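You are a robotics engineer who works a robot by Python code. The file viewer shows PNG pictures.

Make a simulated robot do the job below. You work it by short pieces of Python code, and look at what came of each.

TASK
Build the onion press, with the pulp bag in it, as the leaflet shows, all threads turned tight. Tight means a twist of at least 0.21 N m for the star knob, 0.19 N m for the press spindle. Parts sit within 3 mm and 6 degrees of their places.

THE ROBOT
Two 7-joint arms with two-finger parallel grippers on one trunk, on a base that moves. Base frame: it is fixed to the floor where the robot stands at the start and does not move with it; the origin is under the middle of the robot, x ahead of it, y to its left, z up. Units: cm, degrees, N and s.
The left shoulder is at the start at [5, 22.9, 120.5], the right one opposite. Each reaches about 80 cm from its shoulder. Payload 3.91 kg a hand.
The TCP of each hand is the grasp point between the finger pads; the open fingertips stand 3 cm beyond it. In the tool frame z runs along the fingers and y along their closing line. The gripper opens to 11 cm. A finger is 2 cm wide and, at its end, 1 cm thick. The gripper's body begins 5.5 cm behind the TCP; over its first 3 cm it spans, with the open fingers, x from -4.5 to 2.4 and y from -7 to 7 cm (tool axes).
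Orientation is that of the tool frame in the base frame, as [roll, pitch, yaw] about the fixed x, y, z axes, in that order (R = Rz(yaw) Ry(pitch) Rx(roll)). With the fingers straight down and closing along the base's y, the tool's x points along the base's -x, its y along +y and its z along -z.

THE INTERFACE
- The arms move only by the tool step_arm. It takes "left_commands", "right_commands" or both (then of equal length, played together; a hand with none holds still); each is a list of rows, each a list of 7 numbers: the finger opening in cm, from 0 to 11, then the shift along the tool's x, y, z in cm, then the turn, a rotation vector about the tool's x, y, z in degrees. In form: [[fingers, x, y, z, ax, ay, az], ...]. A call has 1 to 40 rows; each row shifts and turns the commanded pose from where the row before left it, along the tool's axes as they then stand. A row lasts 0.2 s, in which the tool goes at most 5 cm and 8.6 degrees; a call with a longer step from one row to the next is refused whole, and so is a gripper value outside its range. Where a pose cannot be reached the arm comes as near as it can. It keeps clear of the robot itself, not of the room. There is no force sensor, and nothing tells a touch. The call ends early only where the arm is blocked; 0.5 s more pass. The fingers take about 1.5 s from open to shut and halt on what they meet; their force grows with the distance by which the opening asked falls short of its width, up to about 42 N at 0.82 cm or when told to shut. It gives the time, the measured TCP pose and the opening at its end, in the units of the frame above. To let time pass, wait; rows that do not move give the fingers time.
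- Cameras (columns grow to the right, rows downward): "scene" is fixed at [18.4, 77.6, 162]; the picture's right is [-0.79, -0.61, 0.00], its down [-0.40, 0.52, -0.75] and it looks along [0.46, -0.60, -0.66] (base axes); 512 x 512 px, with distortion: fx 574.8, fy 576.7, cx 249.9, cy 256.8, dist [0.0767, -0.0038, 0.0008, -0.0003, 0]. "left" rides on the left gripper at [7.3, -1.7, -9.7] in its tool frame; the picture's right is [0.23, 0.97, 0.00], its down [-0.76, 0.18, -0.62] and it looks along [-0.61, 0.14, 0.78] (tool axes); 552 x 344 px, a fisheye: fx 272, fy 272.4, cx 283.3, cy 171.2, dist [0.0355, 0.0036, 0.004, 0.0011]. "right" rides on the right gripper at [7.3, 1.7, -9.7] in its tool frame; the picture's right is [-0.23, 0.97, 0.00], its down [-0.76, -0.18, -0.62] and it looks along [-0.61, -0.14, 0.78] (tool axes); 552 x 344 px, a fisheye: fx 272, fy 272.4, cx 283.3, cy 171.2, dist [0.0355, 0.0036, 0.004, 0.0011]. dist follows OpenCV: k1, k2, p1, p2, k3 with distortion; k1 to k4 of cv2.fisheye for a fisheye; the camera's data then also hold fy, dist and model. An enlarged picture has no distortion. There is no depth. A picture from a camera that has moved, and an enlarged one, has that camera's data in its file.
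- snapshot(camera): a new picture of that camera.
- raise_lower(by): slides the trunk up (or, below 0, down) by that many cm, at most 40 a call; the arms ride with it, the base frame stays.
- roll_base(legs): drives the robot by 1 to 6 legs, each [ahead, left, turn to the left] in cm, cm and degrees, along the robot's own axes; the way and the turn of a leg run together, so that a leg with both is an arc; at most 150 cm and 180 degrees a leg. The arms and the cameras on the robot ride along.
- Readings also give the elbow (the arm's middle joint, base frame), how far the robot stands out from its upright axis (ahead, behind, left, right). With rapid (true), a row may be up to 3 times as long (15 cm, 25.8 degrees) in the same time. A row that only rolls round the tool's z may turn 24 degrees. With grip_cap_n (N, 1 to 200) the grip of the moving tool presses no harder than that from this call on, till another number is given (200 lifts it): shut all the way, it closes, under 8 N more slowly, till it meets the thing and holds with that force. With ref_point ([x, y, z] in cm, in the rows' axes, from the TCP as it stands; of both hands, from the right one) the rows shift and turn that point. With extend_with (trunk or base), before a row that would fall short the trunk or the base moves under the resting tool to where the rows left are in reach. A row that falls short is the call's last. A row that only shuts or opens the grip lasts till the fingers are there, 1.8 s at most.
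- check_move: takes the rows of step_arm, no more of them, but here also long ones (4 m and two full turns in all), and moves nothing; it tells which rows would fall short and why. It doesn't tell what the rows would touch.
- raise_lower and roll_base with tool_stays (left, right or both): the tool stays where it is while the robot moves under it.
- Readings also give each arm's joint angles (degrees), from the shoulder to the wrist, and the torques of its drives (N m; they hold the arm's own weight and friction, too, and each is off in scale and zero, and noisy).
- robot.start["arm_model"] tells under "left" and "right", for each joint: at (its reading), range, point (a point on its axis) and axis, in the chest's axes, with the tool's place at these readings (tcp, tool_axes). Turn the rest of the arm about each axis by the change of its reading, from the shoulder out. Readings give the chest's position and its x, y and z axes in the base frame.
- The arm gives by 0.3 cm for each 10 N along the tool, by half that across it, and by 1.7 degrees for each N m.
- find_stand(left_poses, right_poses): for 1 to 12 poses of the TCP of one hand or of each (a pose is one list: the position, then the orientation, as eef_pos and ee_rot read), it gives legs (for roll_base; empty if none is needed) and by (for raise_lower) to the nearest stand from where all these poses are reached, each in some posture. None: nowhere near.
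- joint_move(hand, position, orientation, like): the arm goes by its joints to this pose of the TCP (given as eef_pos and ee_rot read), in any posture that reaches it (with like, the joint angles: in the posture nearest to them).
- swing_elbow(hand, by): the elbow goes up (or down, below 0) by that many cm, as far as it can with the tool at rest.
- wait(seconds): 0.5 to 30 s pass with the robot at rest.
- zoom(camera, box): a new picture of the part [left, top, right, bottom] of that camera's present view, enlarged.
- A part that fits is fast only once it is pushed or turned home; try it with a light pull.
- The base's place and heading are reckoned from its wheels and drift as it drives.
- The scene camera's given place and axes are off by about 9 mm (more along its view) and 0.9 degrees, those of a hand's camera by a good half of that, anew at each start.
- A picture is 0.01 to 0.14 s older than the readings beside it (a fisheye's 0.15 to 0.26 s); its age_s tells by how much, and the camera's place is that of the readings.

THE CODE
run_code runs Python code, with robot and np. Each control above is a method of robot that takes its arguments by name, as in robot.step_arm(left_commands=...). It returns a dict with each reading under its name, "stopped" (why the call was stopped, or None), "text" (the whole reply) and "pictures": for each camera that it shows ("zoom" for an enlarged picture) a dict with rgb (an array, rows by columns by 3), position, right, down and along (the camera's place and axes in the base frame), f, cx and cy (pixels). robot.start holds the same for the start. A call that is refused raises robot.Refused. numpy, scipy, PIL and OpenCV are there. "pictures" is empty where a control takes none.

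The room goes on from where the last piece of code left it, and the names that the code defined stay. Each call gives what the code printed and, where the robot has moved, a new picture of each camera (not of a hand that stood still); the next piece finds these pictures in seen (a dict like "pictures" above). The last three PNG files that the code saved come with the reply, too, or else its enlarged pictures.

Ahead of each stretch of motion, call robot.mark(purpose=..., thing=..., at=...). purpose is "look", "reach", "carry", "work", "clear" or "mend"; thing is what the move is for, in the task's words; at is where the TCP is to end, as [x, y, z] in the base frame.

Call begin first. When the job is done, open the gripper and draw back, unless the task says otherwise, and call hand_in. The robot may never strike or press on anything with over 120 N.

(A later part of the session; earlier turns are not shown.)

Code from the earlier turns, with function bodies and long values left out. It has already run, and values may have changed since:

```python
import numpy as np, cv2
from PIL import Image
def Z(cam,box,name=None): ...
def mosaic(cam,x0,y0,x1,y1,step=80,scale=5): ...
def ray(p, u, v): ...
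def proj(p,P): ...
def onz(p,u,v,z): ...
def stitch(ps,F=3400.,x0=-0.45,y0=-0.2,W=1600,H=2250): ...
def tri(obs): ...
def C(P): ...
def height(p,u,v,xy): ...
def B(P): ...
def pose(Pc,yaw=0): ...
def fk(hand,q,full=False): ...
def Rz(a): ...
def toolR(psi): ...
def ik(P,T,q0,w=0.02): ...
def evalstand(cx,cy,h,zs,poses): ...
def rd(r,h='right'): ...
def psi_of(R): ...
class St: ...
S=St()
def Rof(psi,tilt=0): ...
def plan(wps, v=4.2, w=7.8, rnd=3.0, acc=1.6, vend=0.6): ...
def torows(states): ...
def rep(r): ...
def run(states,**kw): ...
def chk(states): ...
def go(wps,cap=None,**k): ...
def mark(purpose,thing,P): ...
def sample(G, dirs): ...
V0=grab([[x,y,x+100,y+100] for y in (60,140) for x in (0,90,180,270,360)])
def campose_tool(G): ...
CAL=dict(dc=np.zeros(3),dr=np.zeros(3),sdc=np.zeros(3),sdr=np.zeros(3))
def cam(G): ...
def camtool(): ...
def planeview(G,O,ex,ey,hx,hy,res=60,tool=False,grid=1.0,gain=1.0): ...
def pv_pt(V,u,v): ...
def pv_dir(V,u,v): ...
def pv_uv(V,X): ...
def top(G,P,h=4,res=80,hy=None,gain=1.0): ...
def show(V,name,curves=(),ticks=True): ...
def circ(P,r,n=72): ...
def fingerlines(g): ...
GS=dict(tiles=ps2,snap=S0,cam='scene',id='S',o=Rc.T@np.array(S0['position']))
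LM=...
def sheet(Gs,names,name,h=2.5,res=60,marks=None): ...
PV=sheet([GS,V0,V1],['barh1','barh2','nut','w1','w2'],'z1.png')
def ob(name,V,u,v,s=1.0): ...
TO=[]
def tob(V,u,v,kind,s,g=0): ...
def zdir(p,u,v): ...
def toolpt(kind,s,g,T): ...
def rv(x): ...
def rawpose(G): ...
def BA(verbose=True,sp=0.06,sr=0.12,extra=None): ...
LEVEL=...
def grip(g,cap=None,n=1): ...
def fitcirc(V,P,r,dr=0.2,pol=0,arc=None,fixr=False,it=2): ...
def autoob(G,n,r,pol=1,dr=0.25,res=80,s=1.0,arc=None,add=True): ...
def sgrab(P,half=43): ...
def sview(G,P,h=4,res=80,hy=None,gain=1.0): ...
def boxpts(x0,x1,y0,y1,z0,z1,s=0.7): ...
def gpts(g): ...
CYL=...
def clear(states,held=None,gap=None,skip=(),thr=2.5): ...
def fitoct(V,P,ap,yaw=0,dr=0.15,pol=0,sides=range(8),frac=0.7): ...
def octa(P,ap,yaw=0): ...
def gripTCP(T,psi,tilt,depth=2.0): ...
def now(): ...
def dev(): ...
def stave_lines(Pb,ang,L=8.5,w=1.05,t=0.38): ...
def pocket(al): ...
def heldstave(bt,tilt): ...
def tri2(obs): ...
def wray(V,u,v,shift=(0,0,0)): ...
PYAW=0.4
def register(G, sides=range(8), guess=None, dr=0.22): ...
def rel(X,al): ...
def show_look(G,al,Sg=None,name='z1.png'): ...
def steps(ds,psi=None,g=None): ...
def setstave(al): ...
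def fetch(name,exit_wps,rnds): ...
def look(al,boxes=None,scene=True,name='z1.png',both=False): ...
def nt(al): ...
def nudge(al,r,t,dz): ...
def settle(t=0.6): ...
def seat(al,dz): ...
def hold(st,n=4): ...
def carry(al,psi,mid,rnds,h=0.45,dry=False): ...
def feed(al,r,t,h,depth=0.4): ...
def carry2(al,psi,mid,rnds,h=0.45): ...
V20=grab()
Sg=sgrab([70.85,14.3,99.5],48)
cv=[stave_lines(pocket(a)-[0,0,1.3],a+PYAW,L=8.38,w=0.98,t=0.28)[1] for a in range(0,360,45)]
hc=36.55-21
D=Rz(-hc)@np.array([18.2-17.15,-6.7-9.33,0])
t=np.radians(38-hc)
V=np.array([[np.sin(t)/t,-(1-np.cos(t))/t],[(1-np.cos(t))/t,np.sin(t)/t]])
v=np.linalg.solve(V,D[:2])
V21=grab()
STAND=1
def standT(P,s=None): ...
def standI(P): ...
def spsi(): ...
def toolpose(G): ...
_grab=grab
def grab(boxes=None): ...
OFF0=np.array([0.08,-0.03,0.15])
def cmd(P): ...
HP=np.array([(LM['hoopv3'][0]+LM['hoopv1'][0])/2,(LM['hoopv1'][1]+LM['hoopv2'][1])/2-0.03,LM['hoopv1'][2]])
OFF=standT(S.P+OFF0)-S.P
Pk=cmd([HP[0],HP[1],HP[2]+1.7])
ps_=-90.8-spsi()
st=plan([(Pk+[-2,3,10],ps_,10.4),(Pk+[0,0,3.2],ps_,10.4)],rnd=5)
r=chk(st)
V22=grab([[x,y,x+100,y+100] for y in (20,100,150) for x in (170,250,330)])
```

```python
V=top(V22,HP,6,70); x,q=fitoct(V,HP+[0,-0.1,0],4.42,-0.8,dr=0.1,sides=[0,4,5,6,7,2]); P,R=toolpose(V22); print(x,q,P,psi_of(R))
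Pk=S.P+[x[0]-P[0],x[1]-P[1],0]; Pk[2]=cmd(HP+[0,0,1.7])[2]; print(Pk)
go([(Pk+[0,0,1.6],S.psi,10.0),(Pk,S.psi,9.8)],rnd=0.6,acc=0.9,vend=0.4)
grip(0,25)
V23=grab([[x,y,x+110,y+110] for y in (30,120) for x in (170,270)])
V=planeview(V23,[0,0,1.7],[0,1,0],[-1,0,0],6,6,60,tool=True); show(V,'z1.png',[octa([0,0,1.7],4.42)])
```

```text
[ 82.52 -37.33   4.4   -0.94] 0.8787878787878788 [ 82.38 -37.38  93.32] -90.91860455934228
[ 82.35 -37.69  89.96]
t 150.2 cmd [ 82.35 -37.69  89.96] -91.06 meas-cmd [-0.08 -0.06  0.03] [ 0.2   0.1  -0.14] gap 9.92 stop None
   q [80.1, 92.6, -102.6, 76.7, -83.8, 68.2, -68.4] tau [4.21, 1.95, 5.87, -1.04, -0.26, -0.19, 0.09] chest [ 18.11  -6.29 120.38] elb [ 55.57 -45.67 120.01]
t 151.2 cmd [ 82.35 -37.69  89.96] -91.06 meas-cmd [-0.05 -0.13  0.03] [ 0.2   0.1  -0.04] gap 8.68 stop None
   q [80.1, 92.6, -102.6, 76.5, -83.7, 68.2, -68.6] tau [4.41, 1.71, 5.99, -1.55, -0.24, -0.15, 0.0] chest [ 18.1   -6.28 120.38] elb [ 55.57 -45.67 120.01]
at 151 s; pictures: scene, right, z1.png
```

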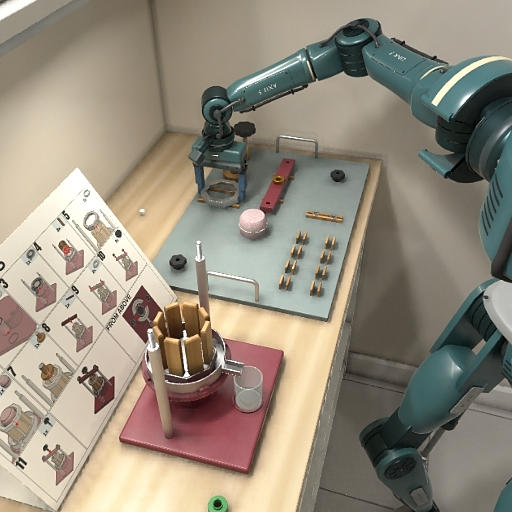

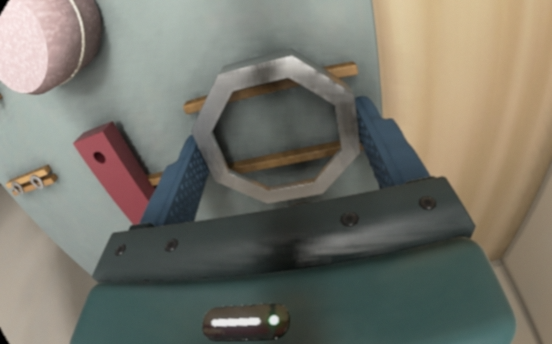

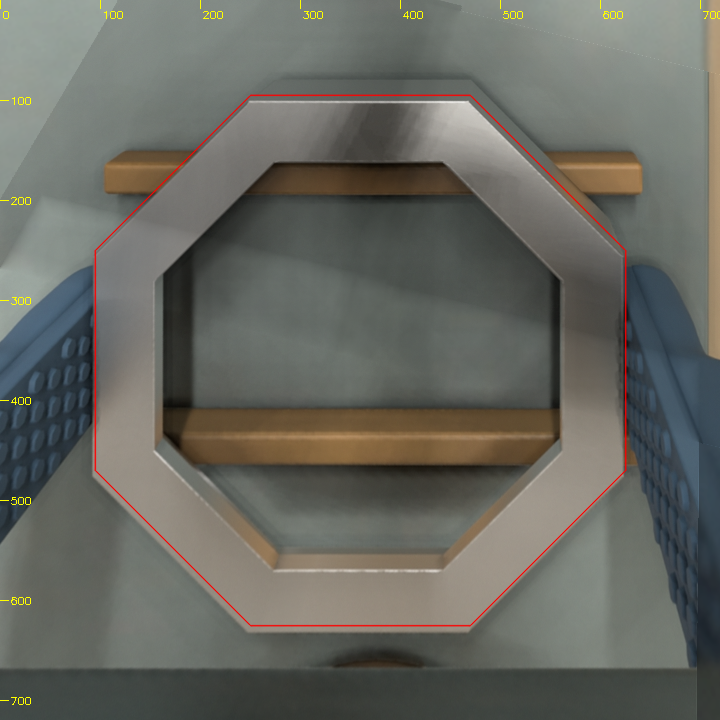

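```python
for a in range(0,360,45): CYL.pop('p%d'%a,None)
CYL['basket']=(70.83,14.3,4.3,102.2); CYL['bag']=(72.2,-27.5,2.8,90.6); CYL['plate']=(82.5,-47.3,1.2,90.8)
held=np.vstack([octa([0,0,z],4.42) for z in(1.6,3.3)])
Ph=cmd([70.85,14.25,102.0+1.0+3.25]); ps_=-89.6-spsi()
st=plan([(S.P+[0,0,6],S.psi,0),([75,-14,112],-90.5,0),([71,0,116],ps_,0),(np.r_[Ph[:2],116],ps_,0),(Ph,ps_,0)],rnd=[3,8,5,4],acc=1.3,vend=0.35); clear(st,held,gap=8.7); r=chk(st)
mark('carry','hoop',Ph-[0,0,2]); run(hold(st))
V24=grab([[x,y,x+100,y+100] for y in (20,100) for x in (160,240,320)]+[[200,140,300,240],[270,140,370,240]]); S24=sgrab([70.85,14.3,103],48)
show(top(V24,[70.85,14.3,102],6,75),'z1.png'); show(sview(S24,[70.85,14.3,103],6.5,75),'z2.png')
```

```text
clear {'basket': (0.81, 21.0)}
21 rows: every row is in reach
t 156.3 cmd [ 70.78  13.77 106.1 ] -89.86 meas-cmd [ 0.11 -0.08  0.11] [ 0.3  -0.1  -0.34] gap 8.68 stop None
   q [97.1, 31.3, -92.2, 79.0, -84.3, 92.4, -4.4] tau [13.39, -0.04, 6.56, -1.39, -0.23, -0.16, -0.03] chest [ 18.1   -6.25 120.44] elb [ 66.48 -16.3  123.67]
at 156 s; pictures: scene, right, z1.png, z2.png
```

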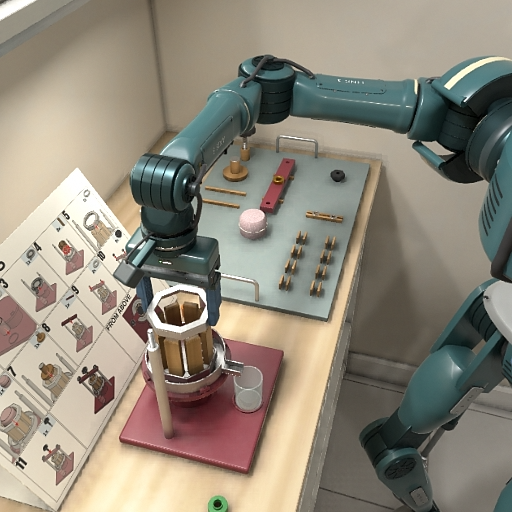

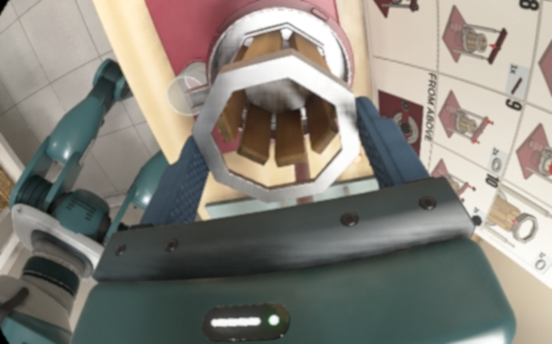

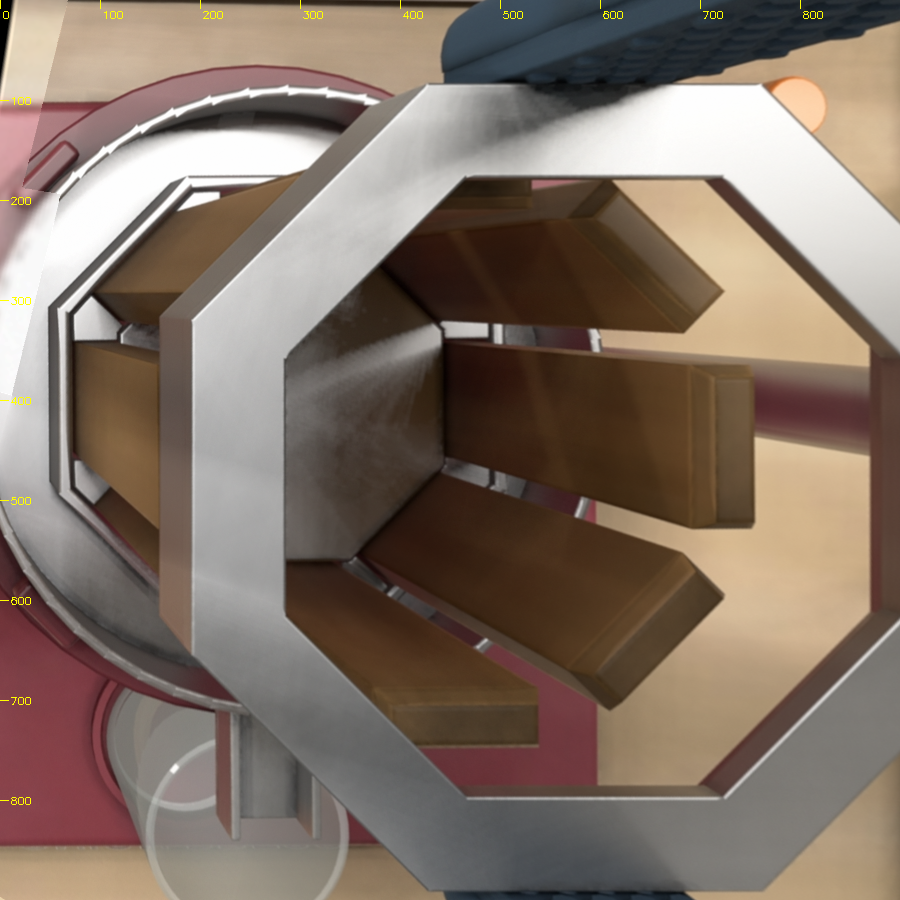

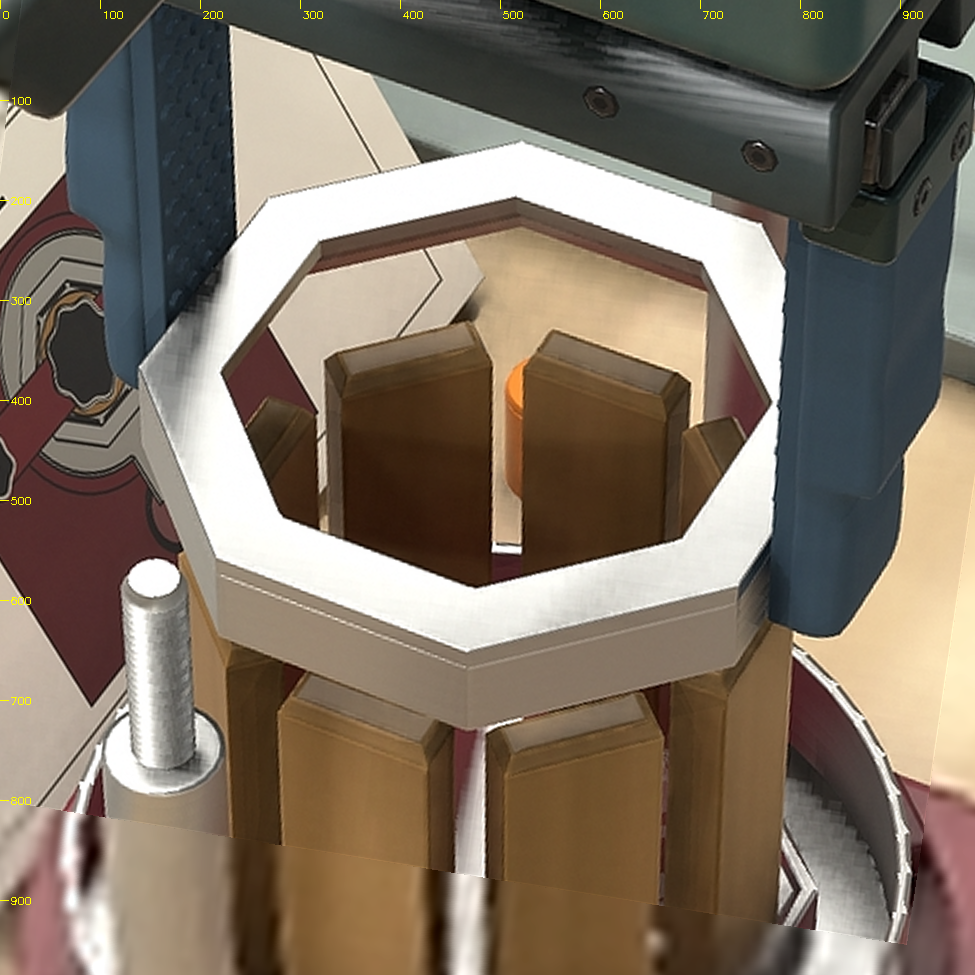

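```python
Va=top(V24,[70.85,14.3,102],6,75); Vb=sview(S24,[70.85,14.3,103],6.5,75)
for i,(a,b) in enumerate([((466,177),(222,373)),((723,177),(319,241)),((286,358),(282,517)),((286,617),(476,587)),((467,799),(682,538)),((724,798),(771,403))]):
    n='h24v%d'%i; LM[n]=pv_pt(Va,*a)+[0,1.5,2.6]; ob(n,Va,*a,1.2); ob(n,Vb,*b,1.2)
LEVEL.append(['h24v%d'%i for i in range(6)])
for n,a,b in [('t270',(733.5,449.5),(609,364)),('t315',(652,256),(408,353.5))]: LM[n]=pv_pt(Va,*a); ob(n,Va,*a,1.2); ob(n,Vb,*b,1.2)
LEVEL.append(['t270','t315']); ob('lugBL',Va,52,162,1.5)
for kind,s,u,v in [('scrO',-1,759,155),('scrI',-1,600,101)]: TO.append((kind,s,8.68,pv_dir(Vb,u,v),V24))
BA(False)
zh=LM['h24v0'][2]; P,R=toolpose(V24); print('tool',P,psi_of(R),P-standT(S.P),'hoop z',zh,LM['t270'],LM['t315'],LM['lugBL'])
xh,q=fitoct(top(V24,[70.85,14.3,zh],5.5,80),[P[0],P[1]-0.1,zh],3.37,0.2,dr=0.15,pol=1,sides=[0,1,2,3,4,5,7]); print('hoop',xh,q)
xh2,q=fitoct(top(S24,[70.85,14.3,zh],5.5,80),[P[0],P[1]-0.1,zh],3.37,0.2,dr=0.15,pol=1); print('hoop scene',xh2,q)
zt_=LM['t270'][2]; Vt=top(Sg,[70.85,14.3,zt_],5,90)
show(Vt,'z1.png',[stave_lines(np.r_[[70.85,14.25]+3.6*nt(a)[0][:2],zt_],a+PYAW,w=0.98,t=0.28)[0] for a in range(0,360,45)])
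```

```text
cost 41.64742458821807 dc [ 0.32  0.41 -1.1 ] [0.03 0.02 0.05] dr [-0.23 -0.23  0.58] [0.06 0.09 0.07]
scene [-0.13 -0.77  0.61  0.09 -1.03 -0.42] [0.15 0.12 0.22 0.08 0.09 0.07]
T [ 0.94  0.08  0.39  2.29  4.58  2.52 -6.42  0.96  0.04] stands [-0.06  0.61  0.43]
tool [ 70.71  14.25 106.44] -89.71857517245908 [ 0.09 -0.13  0.34] hoop z 104.98325858035487 [ 70.74  10.84 102.28] [ 73.28  11.93 102.28] [75.37 18.69 93.99]
hoop [70.72 14.33  3.34  0.22] 1.0
hoop scene [70.71 14.32  3.35  0.07] 1.0
at 156 s; pictures: z1.png
```

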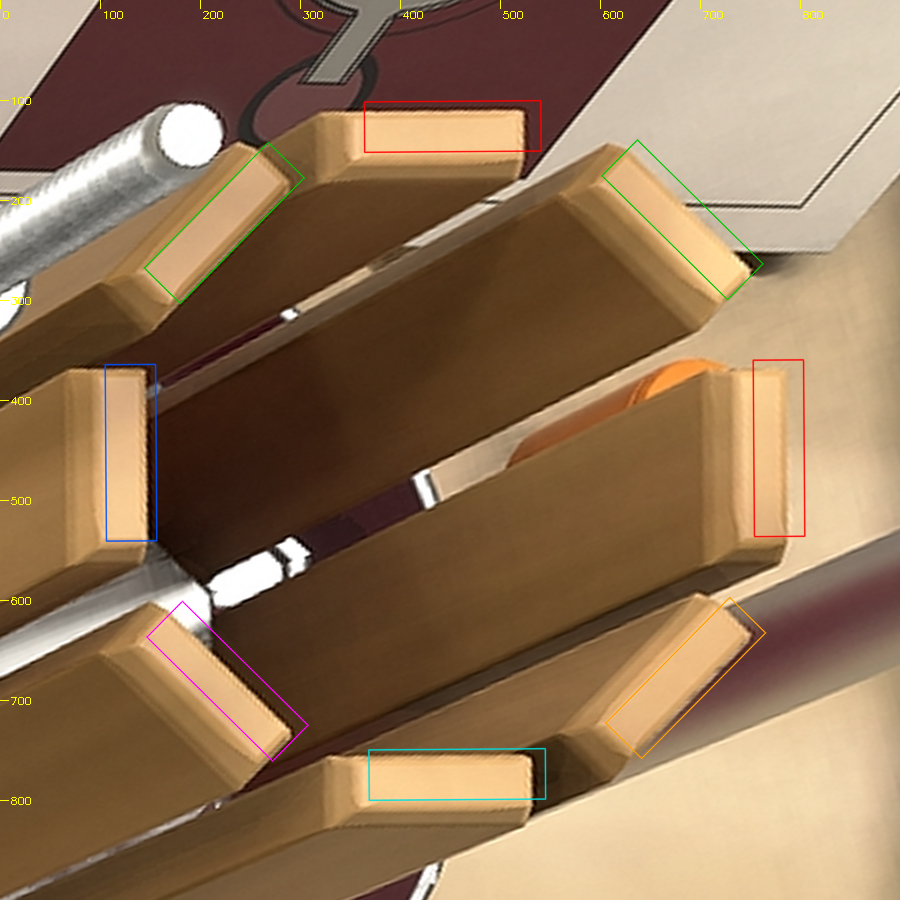

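```python
steps([[0.07,0.04,-0.3],[0,0,-0.4],[0,0,-0.3],[0,0,-0.25],[0,0,-0.2],[0,0,-0.2],[0,0,0],[0,0,0]],psi=S.psi+0.2)
S25=sgrab([70.85,14.3,102],48); show(sview(S25,[70.85,14.3,102],6,75),'z2.png')
```

```text
t 158.0 cmd [ 70.85  13.81 104.45] -89.66 meas-cmd [0.26 0.13 0.21] [ 0.3  -0.1  -0.54] gap 8.68 stop None
   q [95.6, 31.1, -92.7, 78.7, -85.3, 90.9, -4.5] tau [12.53, 0.03, 6.67, -0.92, -0.29, -0.25, -0.07] chest [ 18.09  -6.25 120.44] elb [ 66.51 -16.17 122.9 ]
at 158 s; pictures: scene, right, z2.png
```

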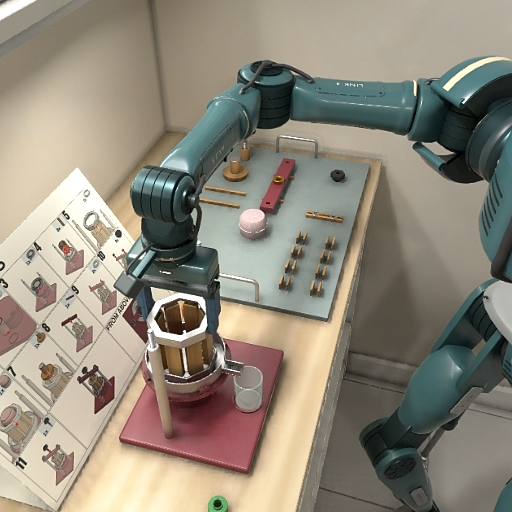

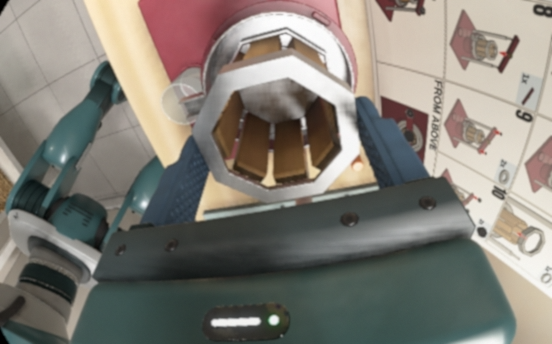

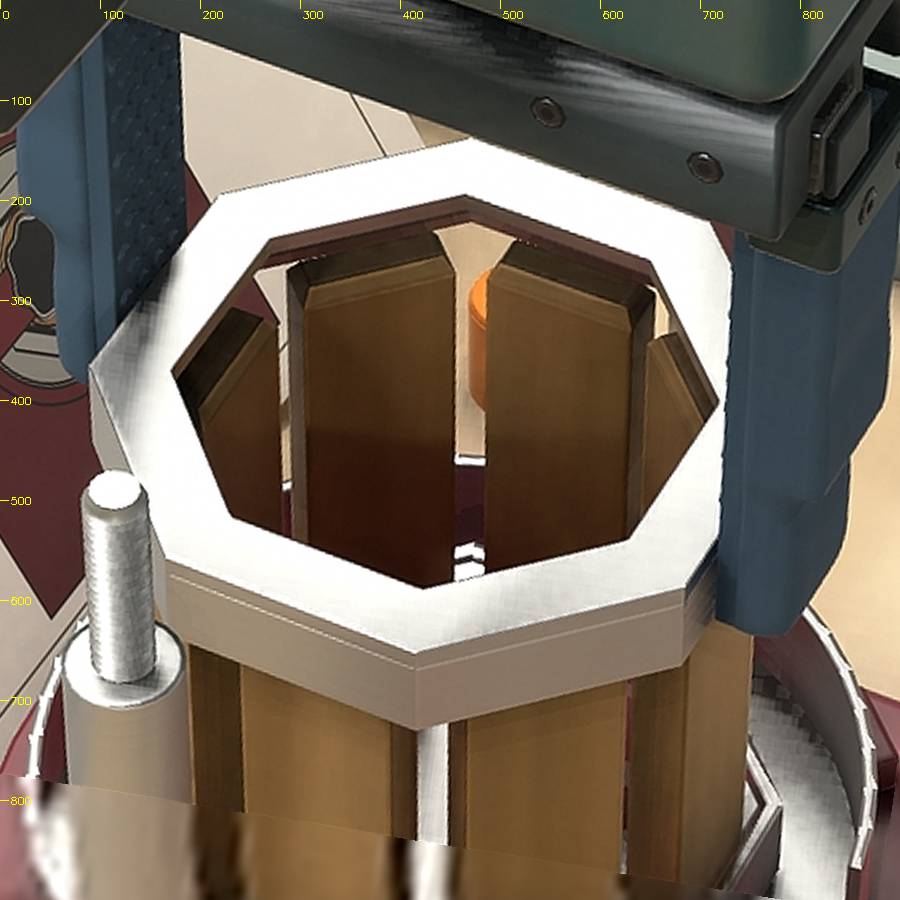

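```python
steps([[-0.04,-0.03,-0.3],[0,0,-0.3],[0,0,-0.25],[0,0,0],[0,0,0]])
S26=sgrab([70.85,14.3,102],48); a=show(sview(S26,[70.85,14.3,102],6,60),None)
mark('clear','hoop',S.P+[0,0,5]); grip(10.0)
S27=sgrab([70.85,14.3,102],48); b=show(sview(S27,[70.85,14.3,102],6,60),None,[octa([70.79,14.37,102.58],3.35,0.4)]); Image.fromarray(np.hstack([a,b])).save('z2.png')
BAG=np.array([72.2,-27.5,90.3])
ims=[show(top(G_,BAG,4.5,60),None,[[BAG]]) for G_ in (GS,V21,V20)]; Image.fromarray(np.hstack(ims)).save('z1.png')
```

```text
t 159.1 cmd [ 70.81  13.78 103.6 ] -89.66 meas-cmd [0.08 0.2  0.26] [ 0.3  -0.1  -0.54] gap 8.68 stop None
   q [94.8, 31.2, -93.0, 79.1, -85.8, 90.1, -4.3] tau [12.35, -0.41, 6.16, -0.99, -0.14, -0.25, 0.02] chest [ 18.09  -6.26 120.44] elb [ 66.63 -15.97 122.55]
t 159.7 cmd [ 70.81  13.78 103.6 ] -89.66 meas-cmd [0.2  0.   0.15] [ 0.2   0.1  -0.14] gap 9.97 stop None
   q [94.7, 31.2, -93.1, 79.2, -85.9, 90.0, -4.6] tau [12.35, 0.23, 6.69, -1.01, -0.24, -0.18, 0.06] chest [ 18.09  -6.25 120.44] elb [ 66.45 -16.12 122.56]
at 160 s; pictures: scene, right, z2.png, z1.png
```

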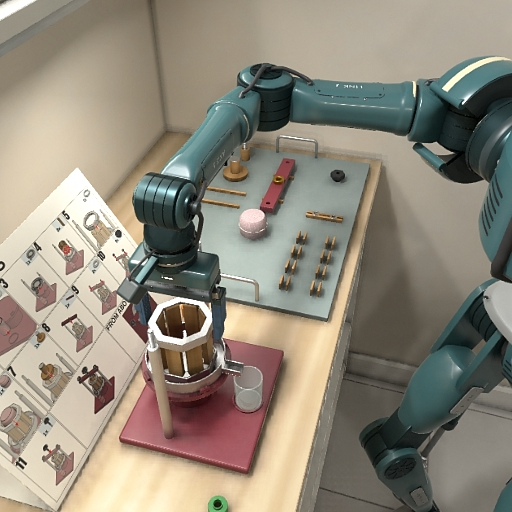

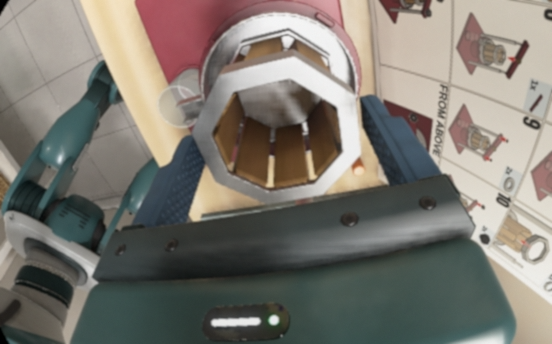

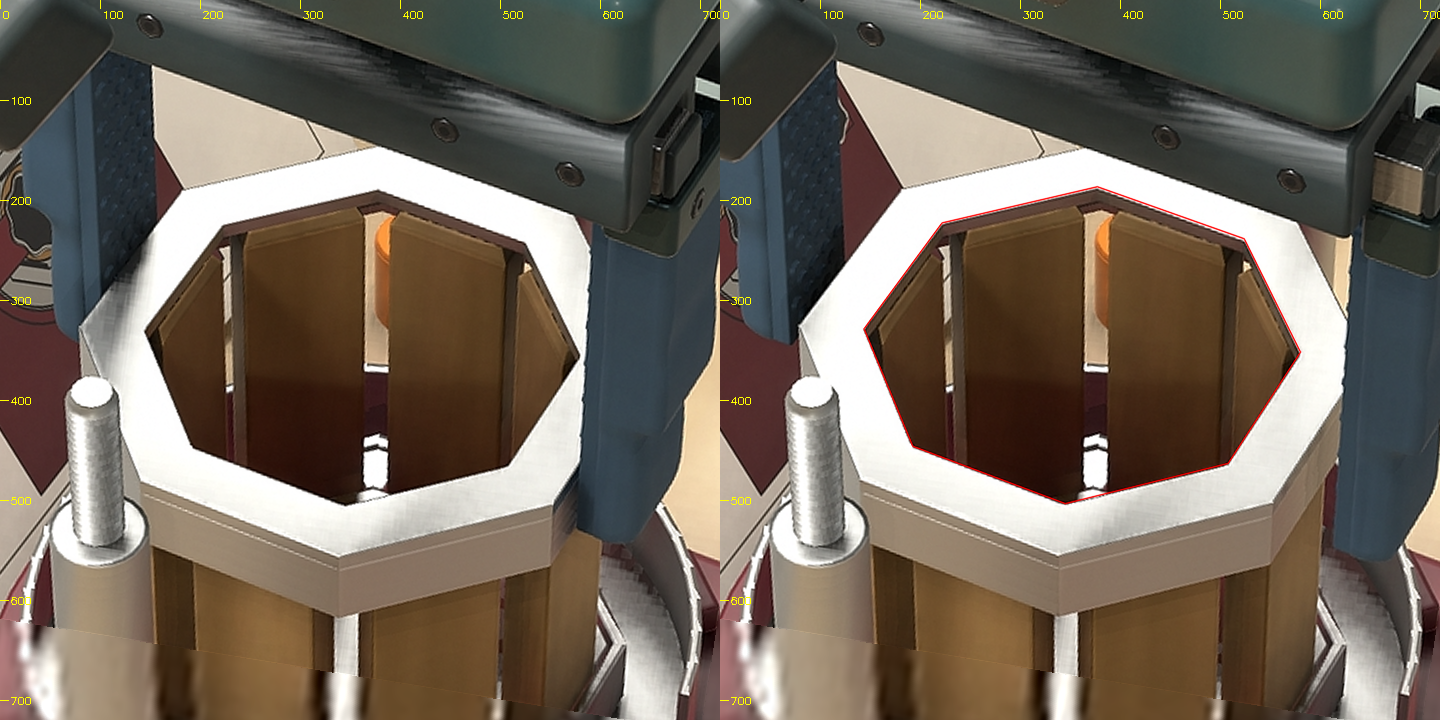

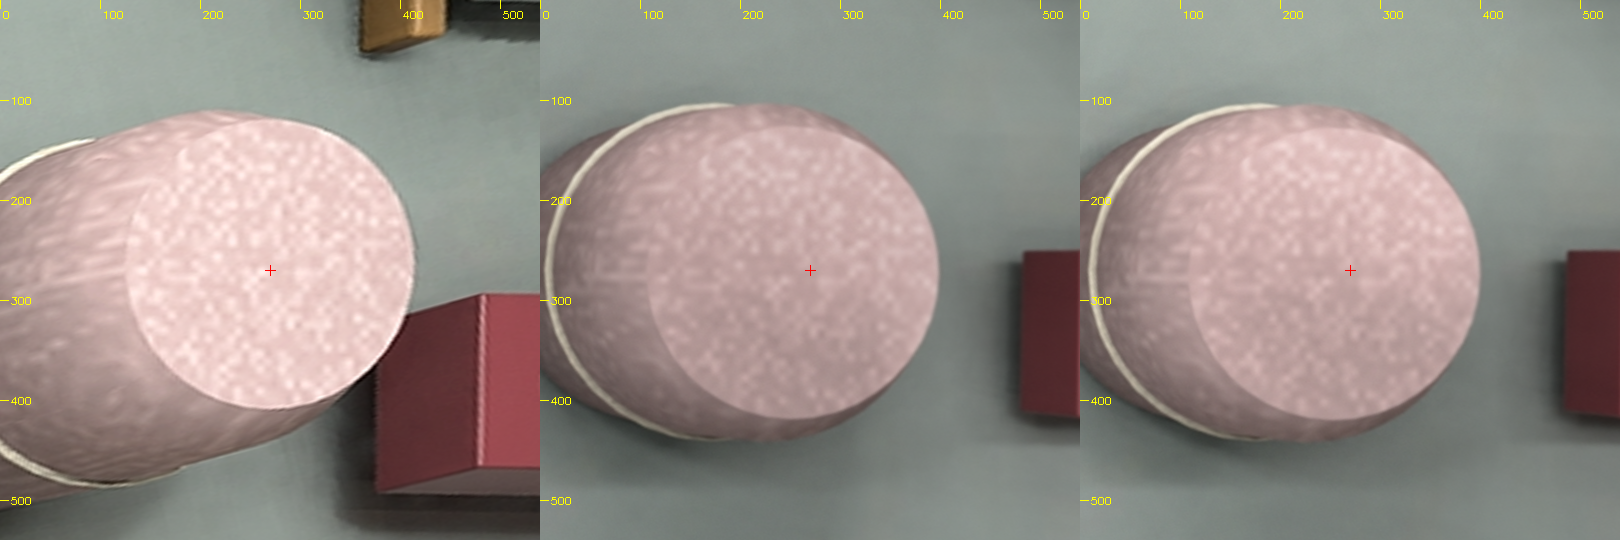

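```python
X,e=tri2([wray(top(GS,BAG,4.5,60),271,263),wray(top(V21,BAG,4.5,60),252,273),wray(top(V20,BAG,4.5,60),255,273)]); print(X,e)
V22['tiles']+=[Z('right',[20,0,140,100])]
V=top(V22,X,4.5,60); a=show(V,None,[circ(X,2.4)])
b=show(sview(GS,X-[0,0,2],4.5,60),None,[circ(X,2.4),circ(X-[0,0,1],2.85),circ(X-[0,0,2.3],2.95),circ(X-[0,0,4.3],2.4)])
Image.fromarray(np.hstack([a,b])).save('z1.png')
```

```text
[ 72.15 -26.95  90.74] [0.004319335317707931, 0.025263708962873065, 0.0225469443150009]
at 160 s; pictures: z1.png
```

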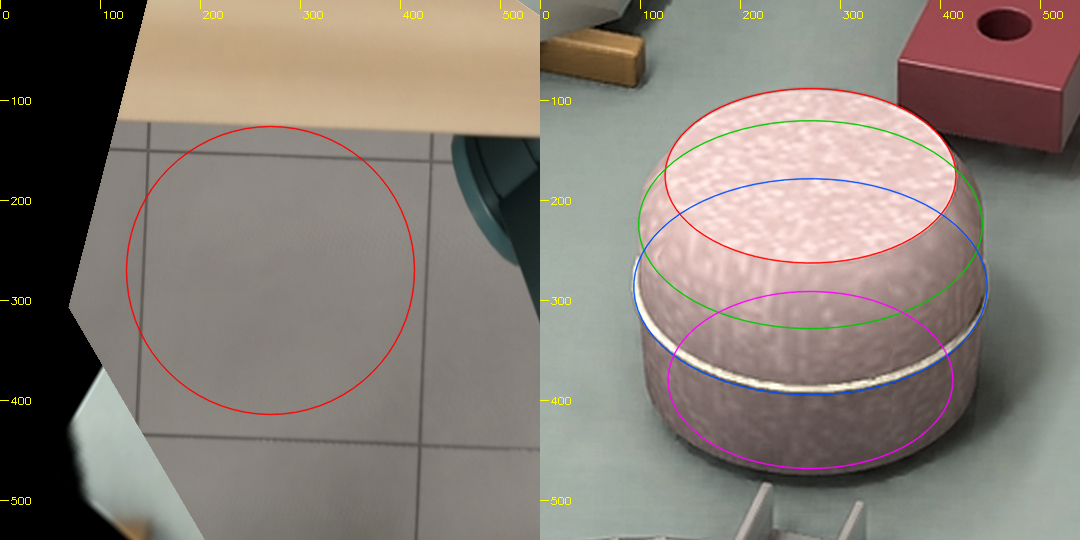

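```python
V22['tiles'].pop(); BAG=X.copy(); BK=np.array([70.79,14.37,102.58])
CYL['basket']=(70.8,14.35,4.5,102.6); OFF=np.array([0.1,0.55,0.15])
Pk=cmd(BAG+[0,0,1.3]); ps_=-90-spsi(); mark('reach','pulp bag',Pk)
st=plan([(S.P+[0,0,9.5],S.psi,10),([71,2,114.5],ps_,9),([71.8,-16,107],ps_,8),(Pk+[0,0,6],ps_,7.6),(Pk,ps_,7.6)],rnd=[4,5,6,3],vend=0.5); clear(st,skip=['bag']); r=chk(st)
run(st); grip(0,10)
V28=grab([[200,60,350,210]]); V=planeview(V28,[0,0,1.3],[0,1,0],[-1,0,0],5,5,60,tool=True); c,R_,q=fitcirc(V,[0,0,1.3],2.4,0.4); print(pv_pt(V,*c),R_,q); show(V,'z1.png',[circ([0,0,1.3],2.4)])
```

```text
clear {'basket': (0.4, 0.0)}
18 rows: every row is in reach
t 164.1 cmd [ 71.92 -27.54  91.89] -90.43 meas-cmd [-0.17 -0.06  0.28] [ 0.4  -0.1  -0.17] gap 7.63 stop None
   q [85.7, 101.2, -103.1, 112.5, -95.9, 73.4, -39.7] tau [3.4, 0.83, 6.29, -0.41, -0.2, -0.14, -0.02] chest [ 18.13  -6.34 119.84] elb [ 51.58 -48.53 119.86]
t 166.0 cmd [ 71.92 -27.54  91.89] -90.43 meas-cmd [-0.16 -0.05  0.3 ] [ 0.4  -0.2  -0.17] gap 5.65 stop None
   q [85.7, 101.2, -103.1, 112.5, -96.0, 73.3, -39.7] tau [3.46, 0.35, 6.46, -0.32, -0.18, -0.14, -0.06] chest [ 18.12  -6.34 119.85] elb [ 51.58 -48.53 119.86]
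[0.16 0.03 1.3 ] 2.356490992549803 0.9083333333333333
at 166 s; pictures: scene, right, z1.png
```

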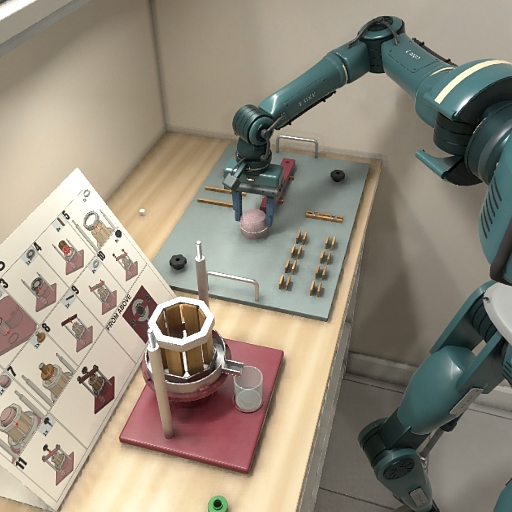

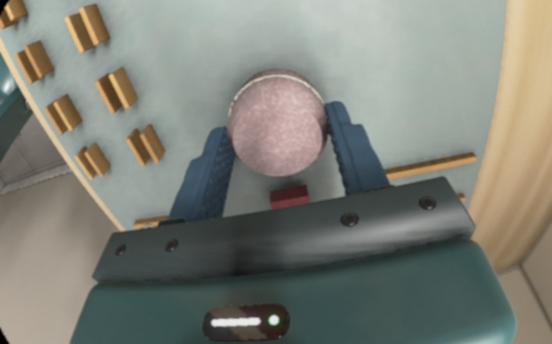

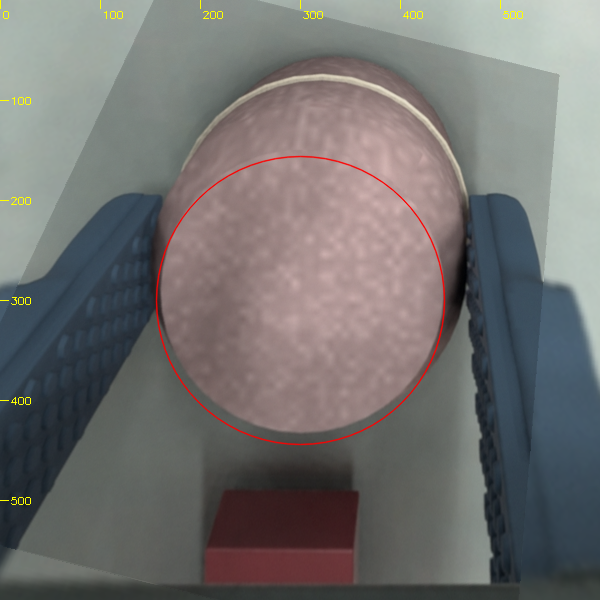

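```python
CYL.pop('bag'); held=np.vstack([circ([0,0,z],2.9,24) for z in(2,4,6.05)])
Ph=np.array([70.75,13.85,108.95]); ps_=-89.8
st=plan([(S.P+[0,0,6],S.psi,0),([62.5,-2,110],ps_,0),([63,13.3,111.5],ps_,0),(Ph+[0,0,1.8],ps_,0),(Ph,ps_,0)],rnd=[3,7,4,1.2],acc=1.3,vend=0.35); clear(st,held,gap=5.7); r=chk(st)
mark('carry','pulp bag',Ph-[0,0,3.3]); run(hold(st))
V29=grab([[x,y,x+100,y+100] for y in (30,110) for x in (190,280)]); S29=sgrab([70.85,14.3,104],48)
P,R=toolpose(V29); bc=P+R@[0.03,0,1.52]; print(P,bc)
cv=[octa(BK,3.35,0.4),circ(bc,2.4),circ(bc-[0,0,2.3],2.95)]
a=show(top(V29,BK,5.5,60),None,cv); b=show(sview(S29,[70.85,14.3,104],5.5,60),None,cv); Image.fromarray(np.hstack([a,b])).save('z1.png')
```

```text
clear {'basket': (0.45, 18.0)}
18 rows: every row is in reach
t 170.5 cmd [ 70.75  13.85 108.95] -89.8 meas-cmd [ 0.19 -0.02  0.33] [ 0.1 -0.1 -0.3] gap 5.62 stop None
   q [97.6, 30.3, -87.2, 77.1, -85.2, 97.7, -4.9] tau [13.33, 0.17, 6.84, -1.3, -0.22, -0.15, 0.02] chest [ 18.23  -6.24 120.05] elb [ 66.41 -15.77 123.75]
[ 70.77  14.45 109.18] [ 70.77  14.48 107.66]
at 171 s; pictures: scene, right, z1.png
```

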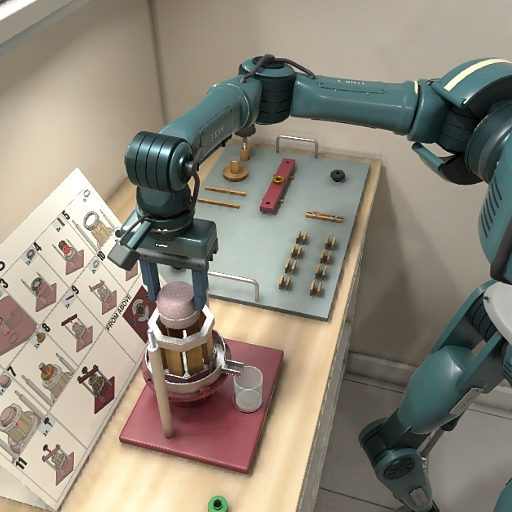

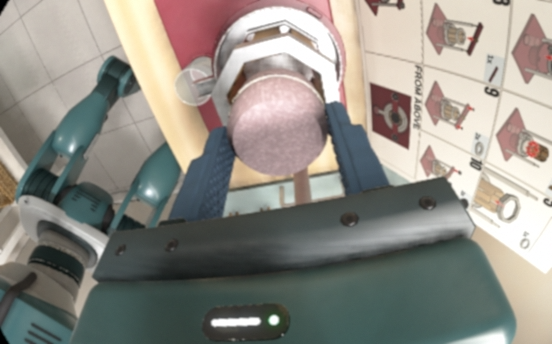

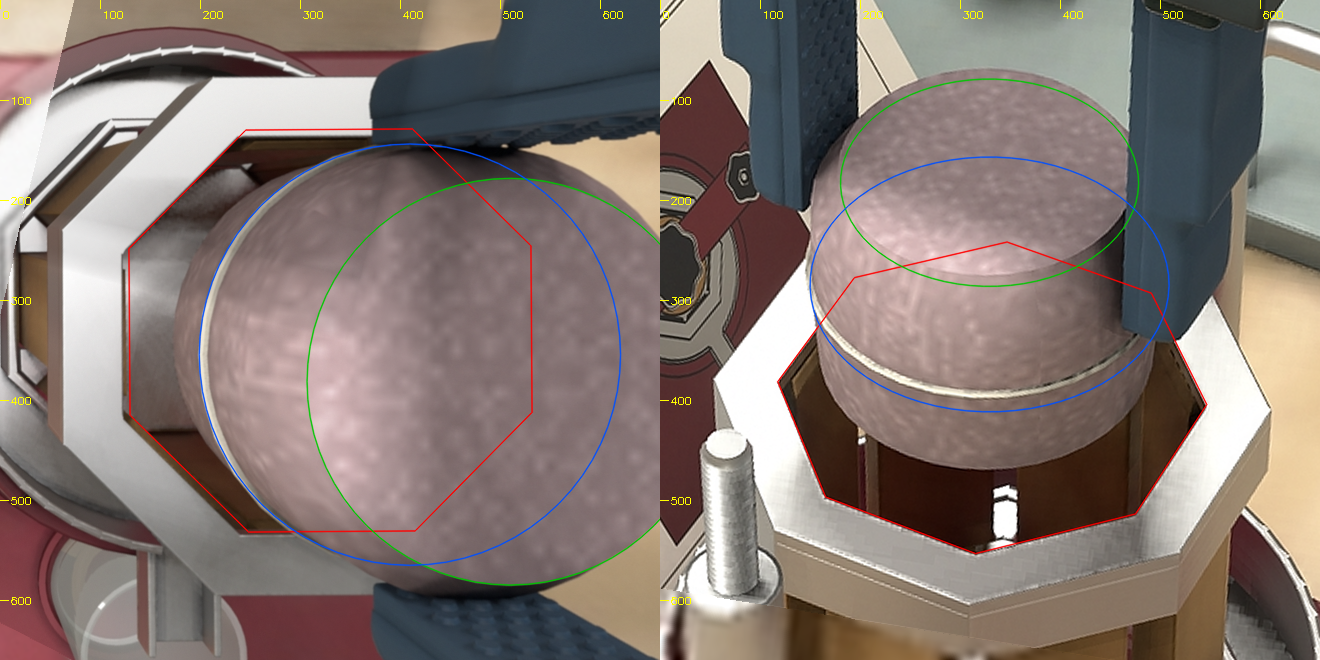

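```python
go([(S.P+[-0.05,0,-3.5],S.psi,0)],acc=0.7,vend=0.3)
mark('clear','pulp bag',S.P+[0,0,5]); grip(6.8); settle(0.5)
V30=grab([[x,y,x+100,y+100] for y in (30,110) for x in (190,280)]); S30=sgrab([70.85,14.3,101],48)
cv=[circ([70.8,14.35,99.6],2.4)]
a=show(top(V30,[70.8,14.35,99.6],5.5,60),None,cv); b=show(sview(S30,[70.85,14.3,101],5.5,60),None,cv); Image.fromarray(np.hstack([a,b])).save('z1.png')
PL=np.array([82.5,-47.2,90.7])
ims=[show(top(G_,PL,4.5,60),None,[[PL]]) for G_ in (GS,V0)]+[show(sview(GS,PL-[0,0,2],4.5,60),None)]; Image.fromarray(np.hstack(ims)).save('z2.png')
```

```text
t 172.1 cmd [ 70.7   13.85 105.45] -89.8 meas-cmd [ 0.16 -0.    0.22] [ 0.1 -0.1 -0.3] gap 5.62 stop None
   q [94.2, 31.0, -88.4, 78.9, -87.3, 94.2, -4.2] tau [12.76, -0.38, 6.95, -1.01, -0.24, -0.18, -0.05] chest [ 18.22  -6.25 120.05] elb [ 66.59 -15.9  122.32]
t 172.7 cmd [ 70.7   13.85 105.45] -89.8 meas-cmd [0.17 0.01 0.22] [ 0.1 -0.1 -0.3] gap 6.84 stop None
   q [94.2, 31.0, -88.4, 78.8, -87.3, 94.2, -4.2] tau [12.8, -0.65, 6.49, -1.05, -0.24, -0.16, 0.01] chest [ 18.21  -6.24 120.05] elb [ 66.59 -15.9  122.32]
t 173.2 cmd [ 70.7   13.85 105.45] -89.8 meas-cmd [0.16 0.01 0.21] [ 0.1 -0.1 -0.3] gap 6.84 stop None
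   q [94.2, 31.0, -88.4, 78.8, -87.3, 94.2, -4.2] tau [12.94, -0.18, 6.67, -0.8, -0.27, -0.17, 0.02] chest [ 18.21  -6.24 120.05] elb [ 66.59 -15.9  122.32]
at 173 s; pictures: scene, right, z1.png, z2.png
```

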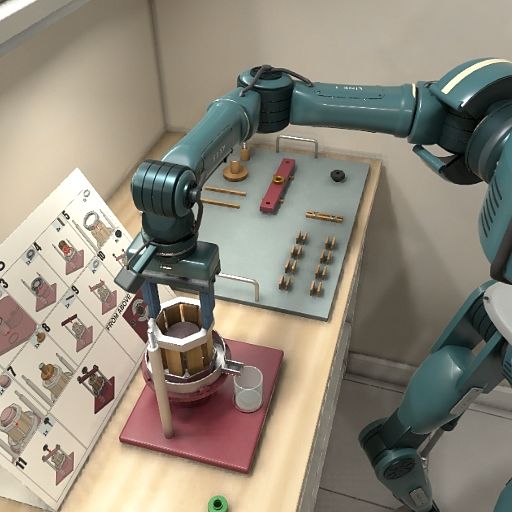

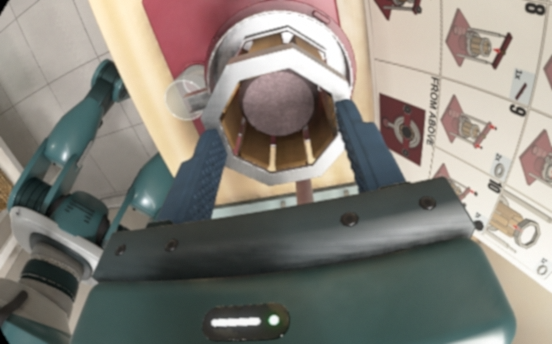

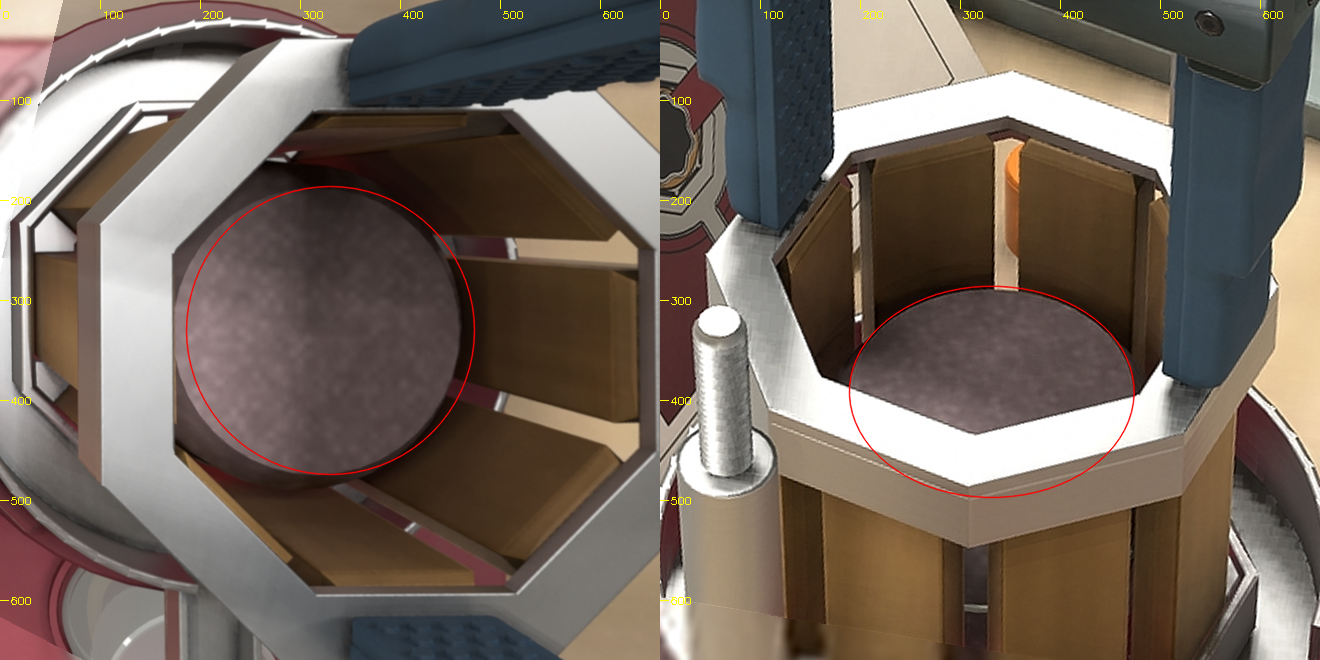

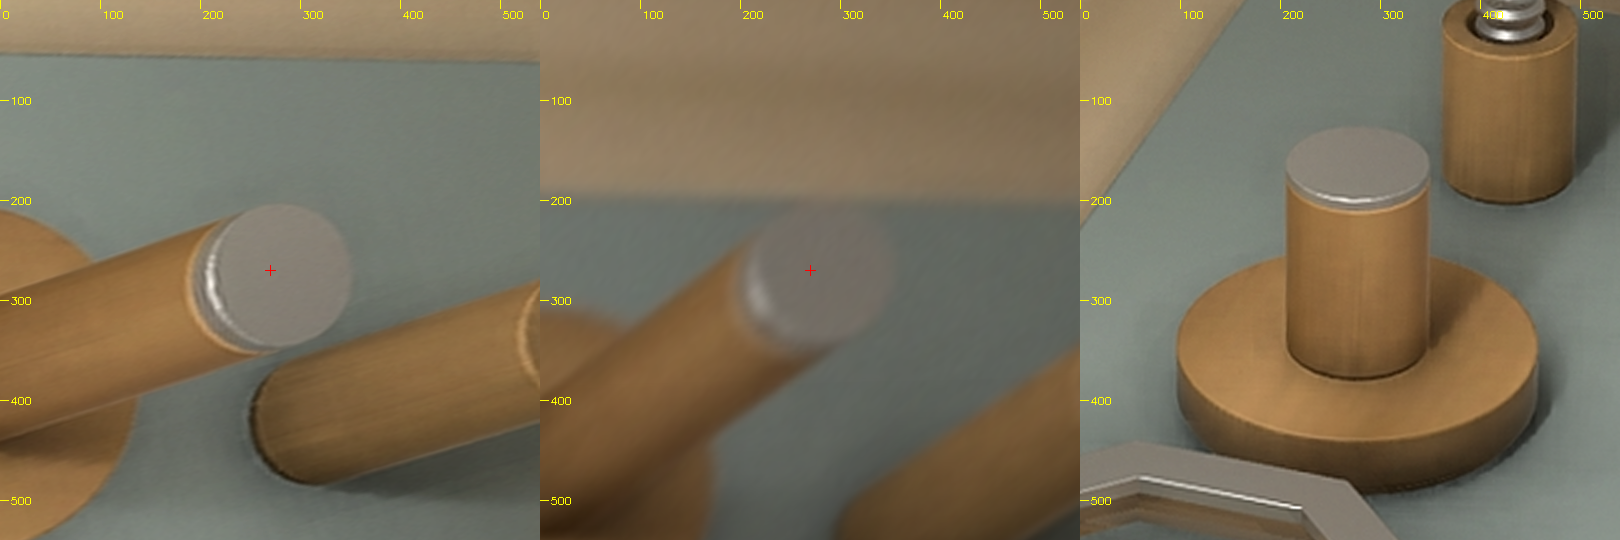

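```python
PL=np.array([82.45,-47.35,90.8]); OFF0=np.array([-0.05,-0.08,0.22])
Pk=cmd(PL+[0,0,1.1]); ps_=-90.4; mark('reach','pressing plate',Pk)
st=plan([(S.P+[0,0,8],S.psi,6.8),([71.5,2,114.5],ps_,6),([78,-30,106],ps_,5),(Pk+[0,0,7.5],ps_,4.4),(Pk+[0,0,3.2],ps_,4.4)],rnd=[4,5,8,3],vend=0.5); clear(st); r=chk(st)
run(hold(st,3))
V31=grab([[x,y,x+100,y+100] for y in (50,130) for x in (190,280)]+[[90,40,200,150],[60,100,170,210]])
V=top(V31,PL,6,60); c,R_,q=fitcirc(V,PL,1.17,0.35); print(pv_pt(V,*c),R_,q,toolpose(V31)[0]); show(V,'z1.png',[circ(pv_pt(V,*c),R_),circ(pv_pt(V,*c)-[0,0,3.6],3.0)])
```

```text
clear {'basket': (0.0, 0.0), 'plate': (1.47, 21.0)}
21 rows: every row is in reach
t 178.4 cmd [ 82.2  -47.97  94.88] -90.4 meas-cmd [-0.19 -0.27 -0.13] [ 0.4  0.1 -0.2] gap 4.59 stop None
   q [87.1, 99.4, -99.5, 65.2, -83.9, 79.1, -86.6] tau [2.84, 0.78, 5.79, -1.43, -0.2, -0.13, -0.03] chest [ 18.09  -6.24 119.48] elb [ 52.34 -47.6  119.51]
[ 82.46 -47.14  90.8 ] 1.1918043768077173 0.8 [ 82.41 -47.49  94.75]
at 178 s; pictures: scene, right, z1.png
```

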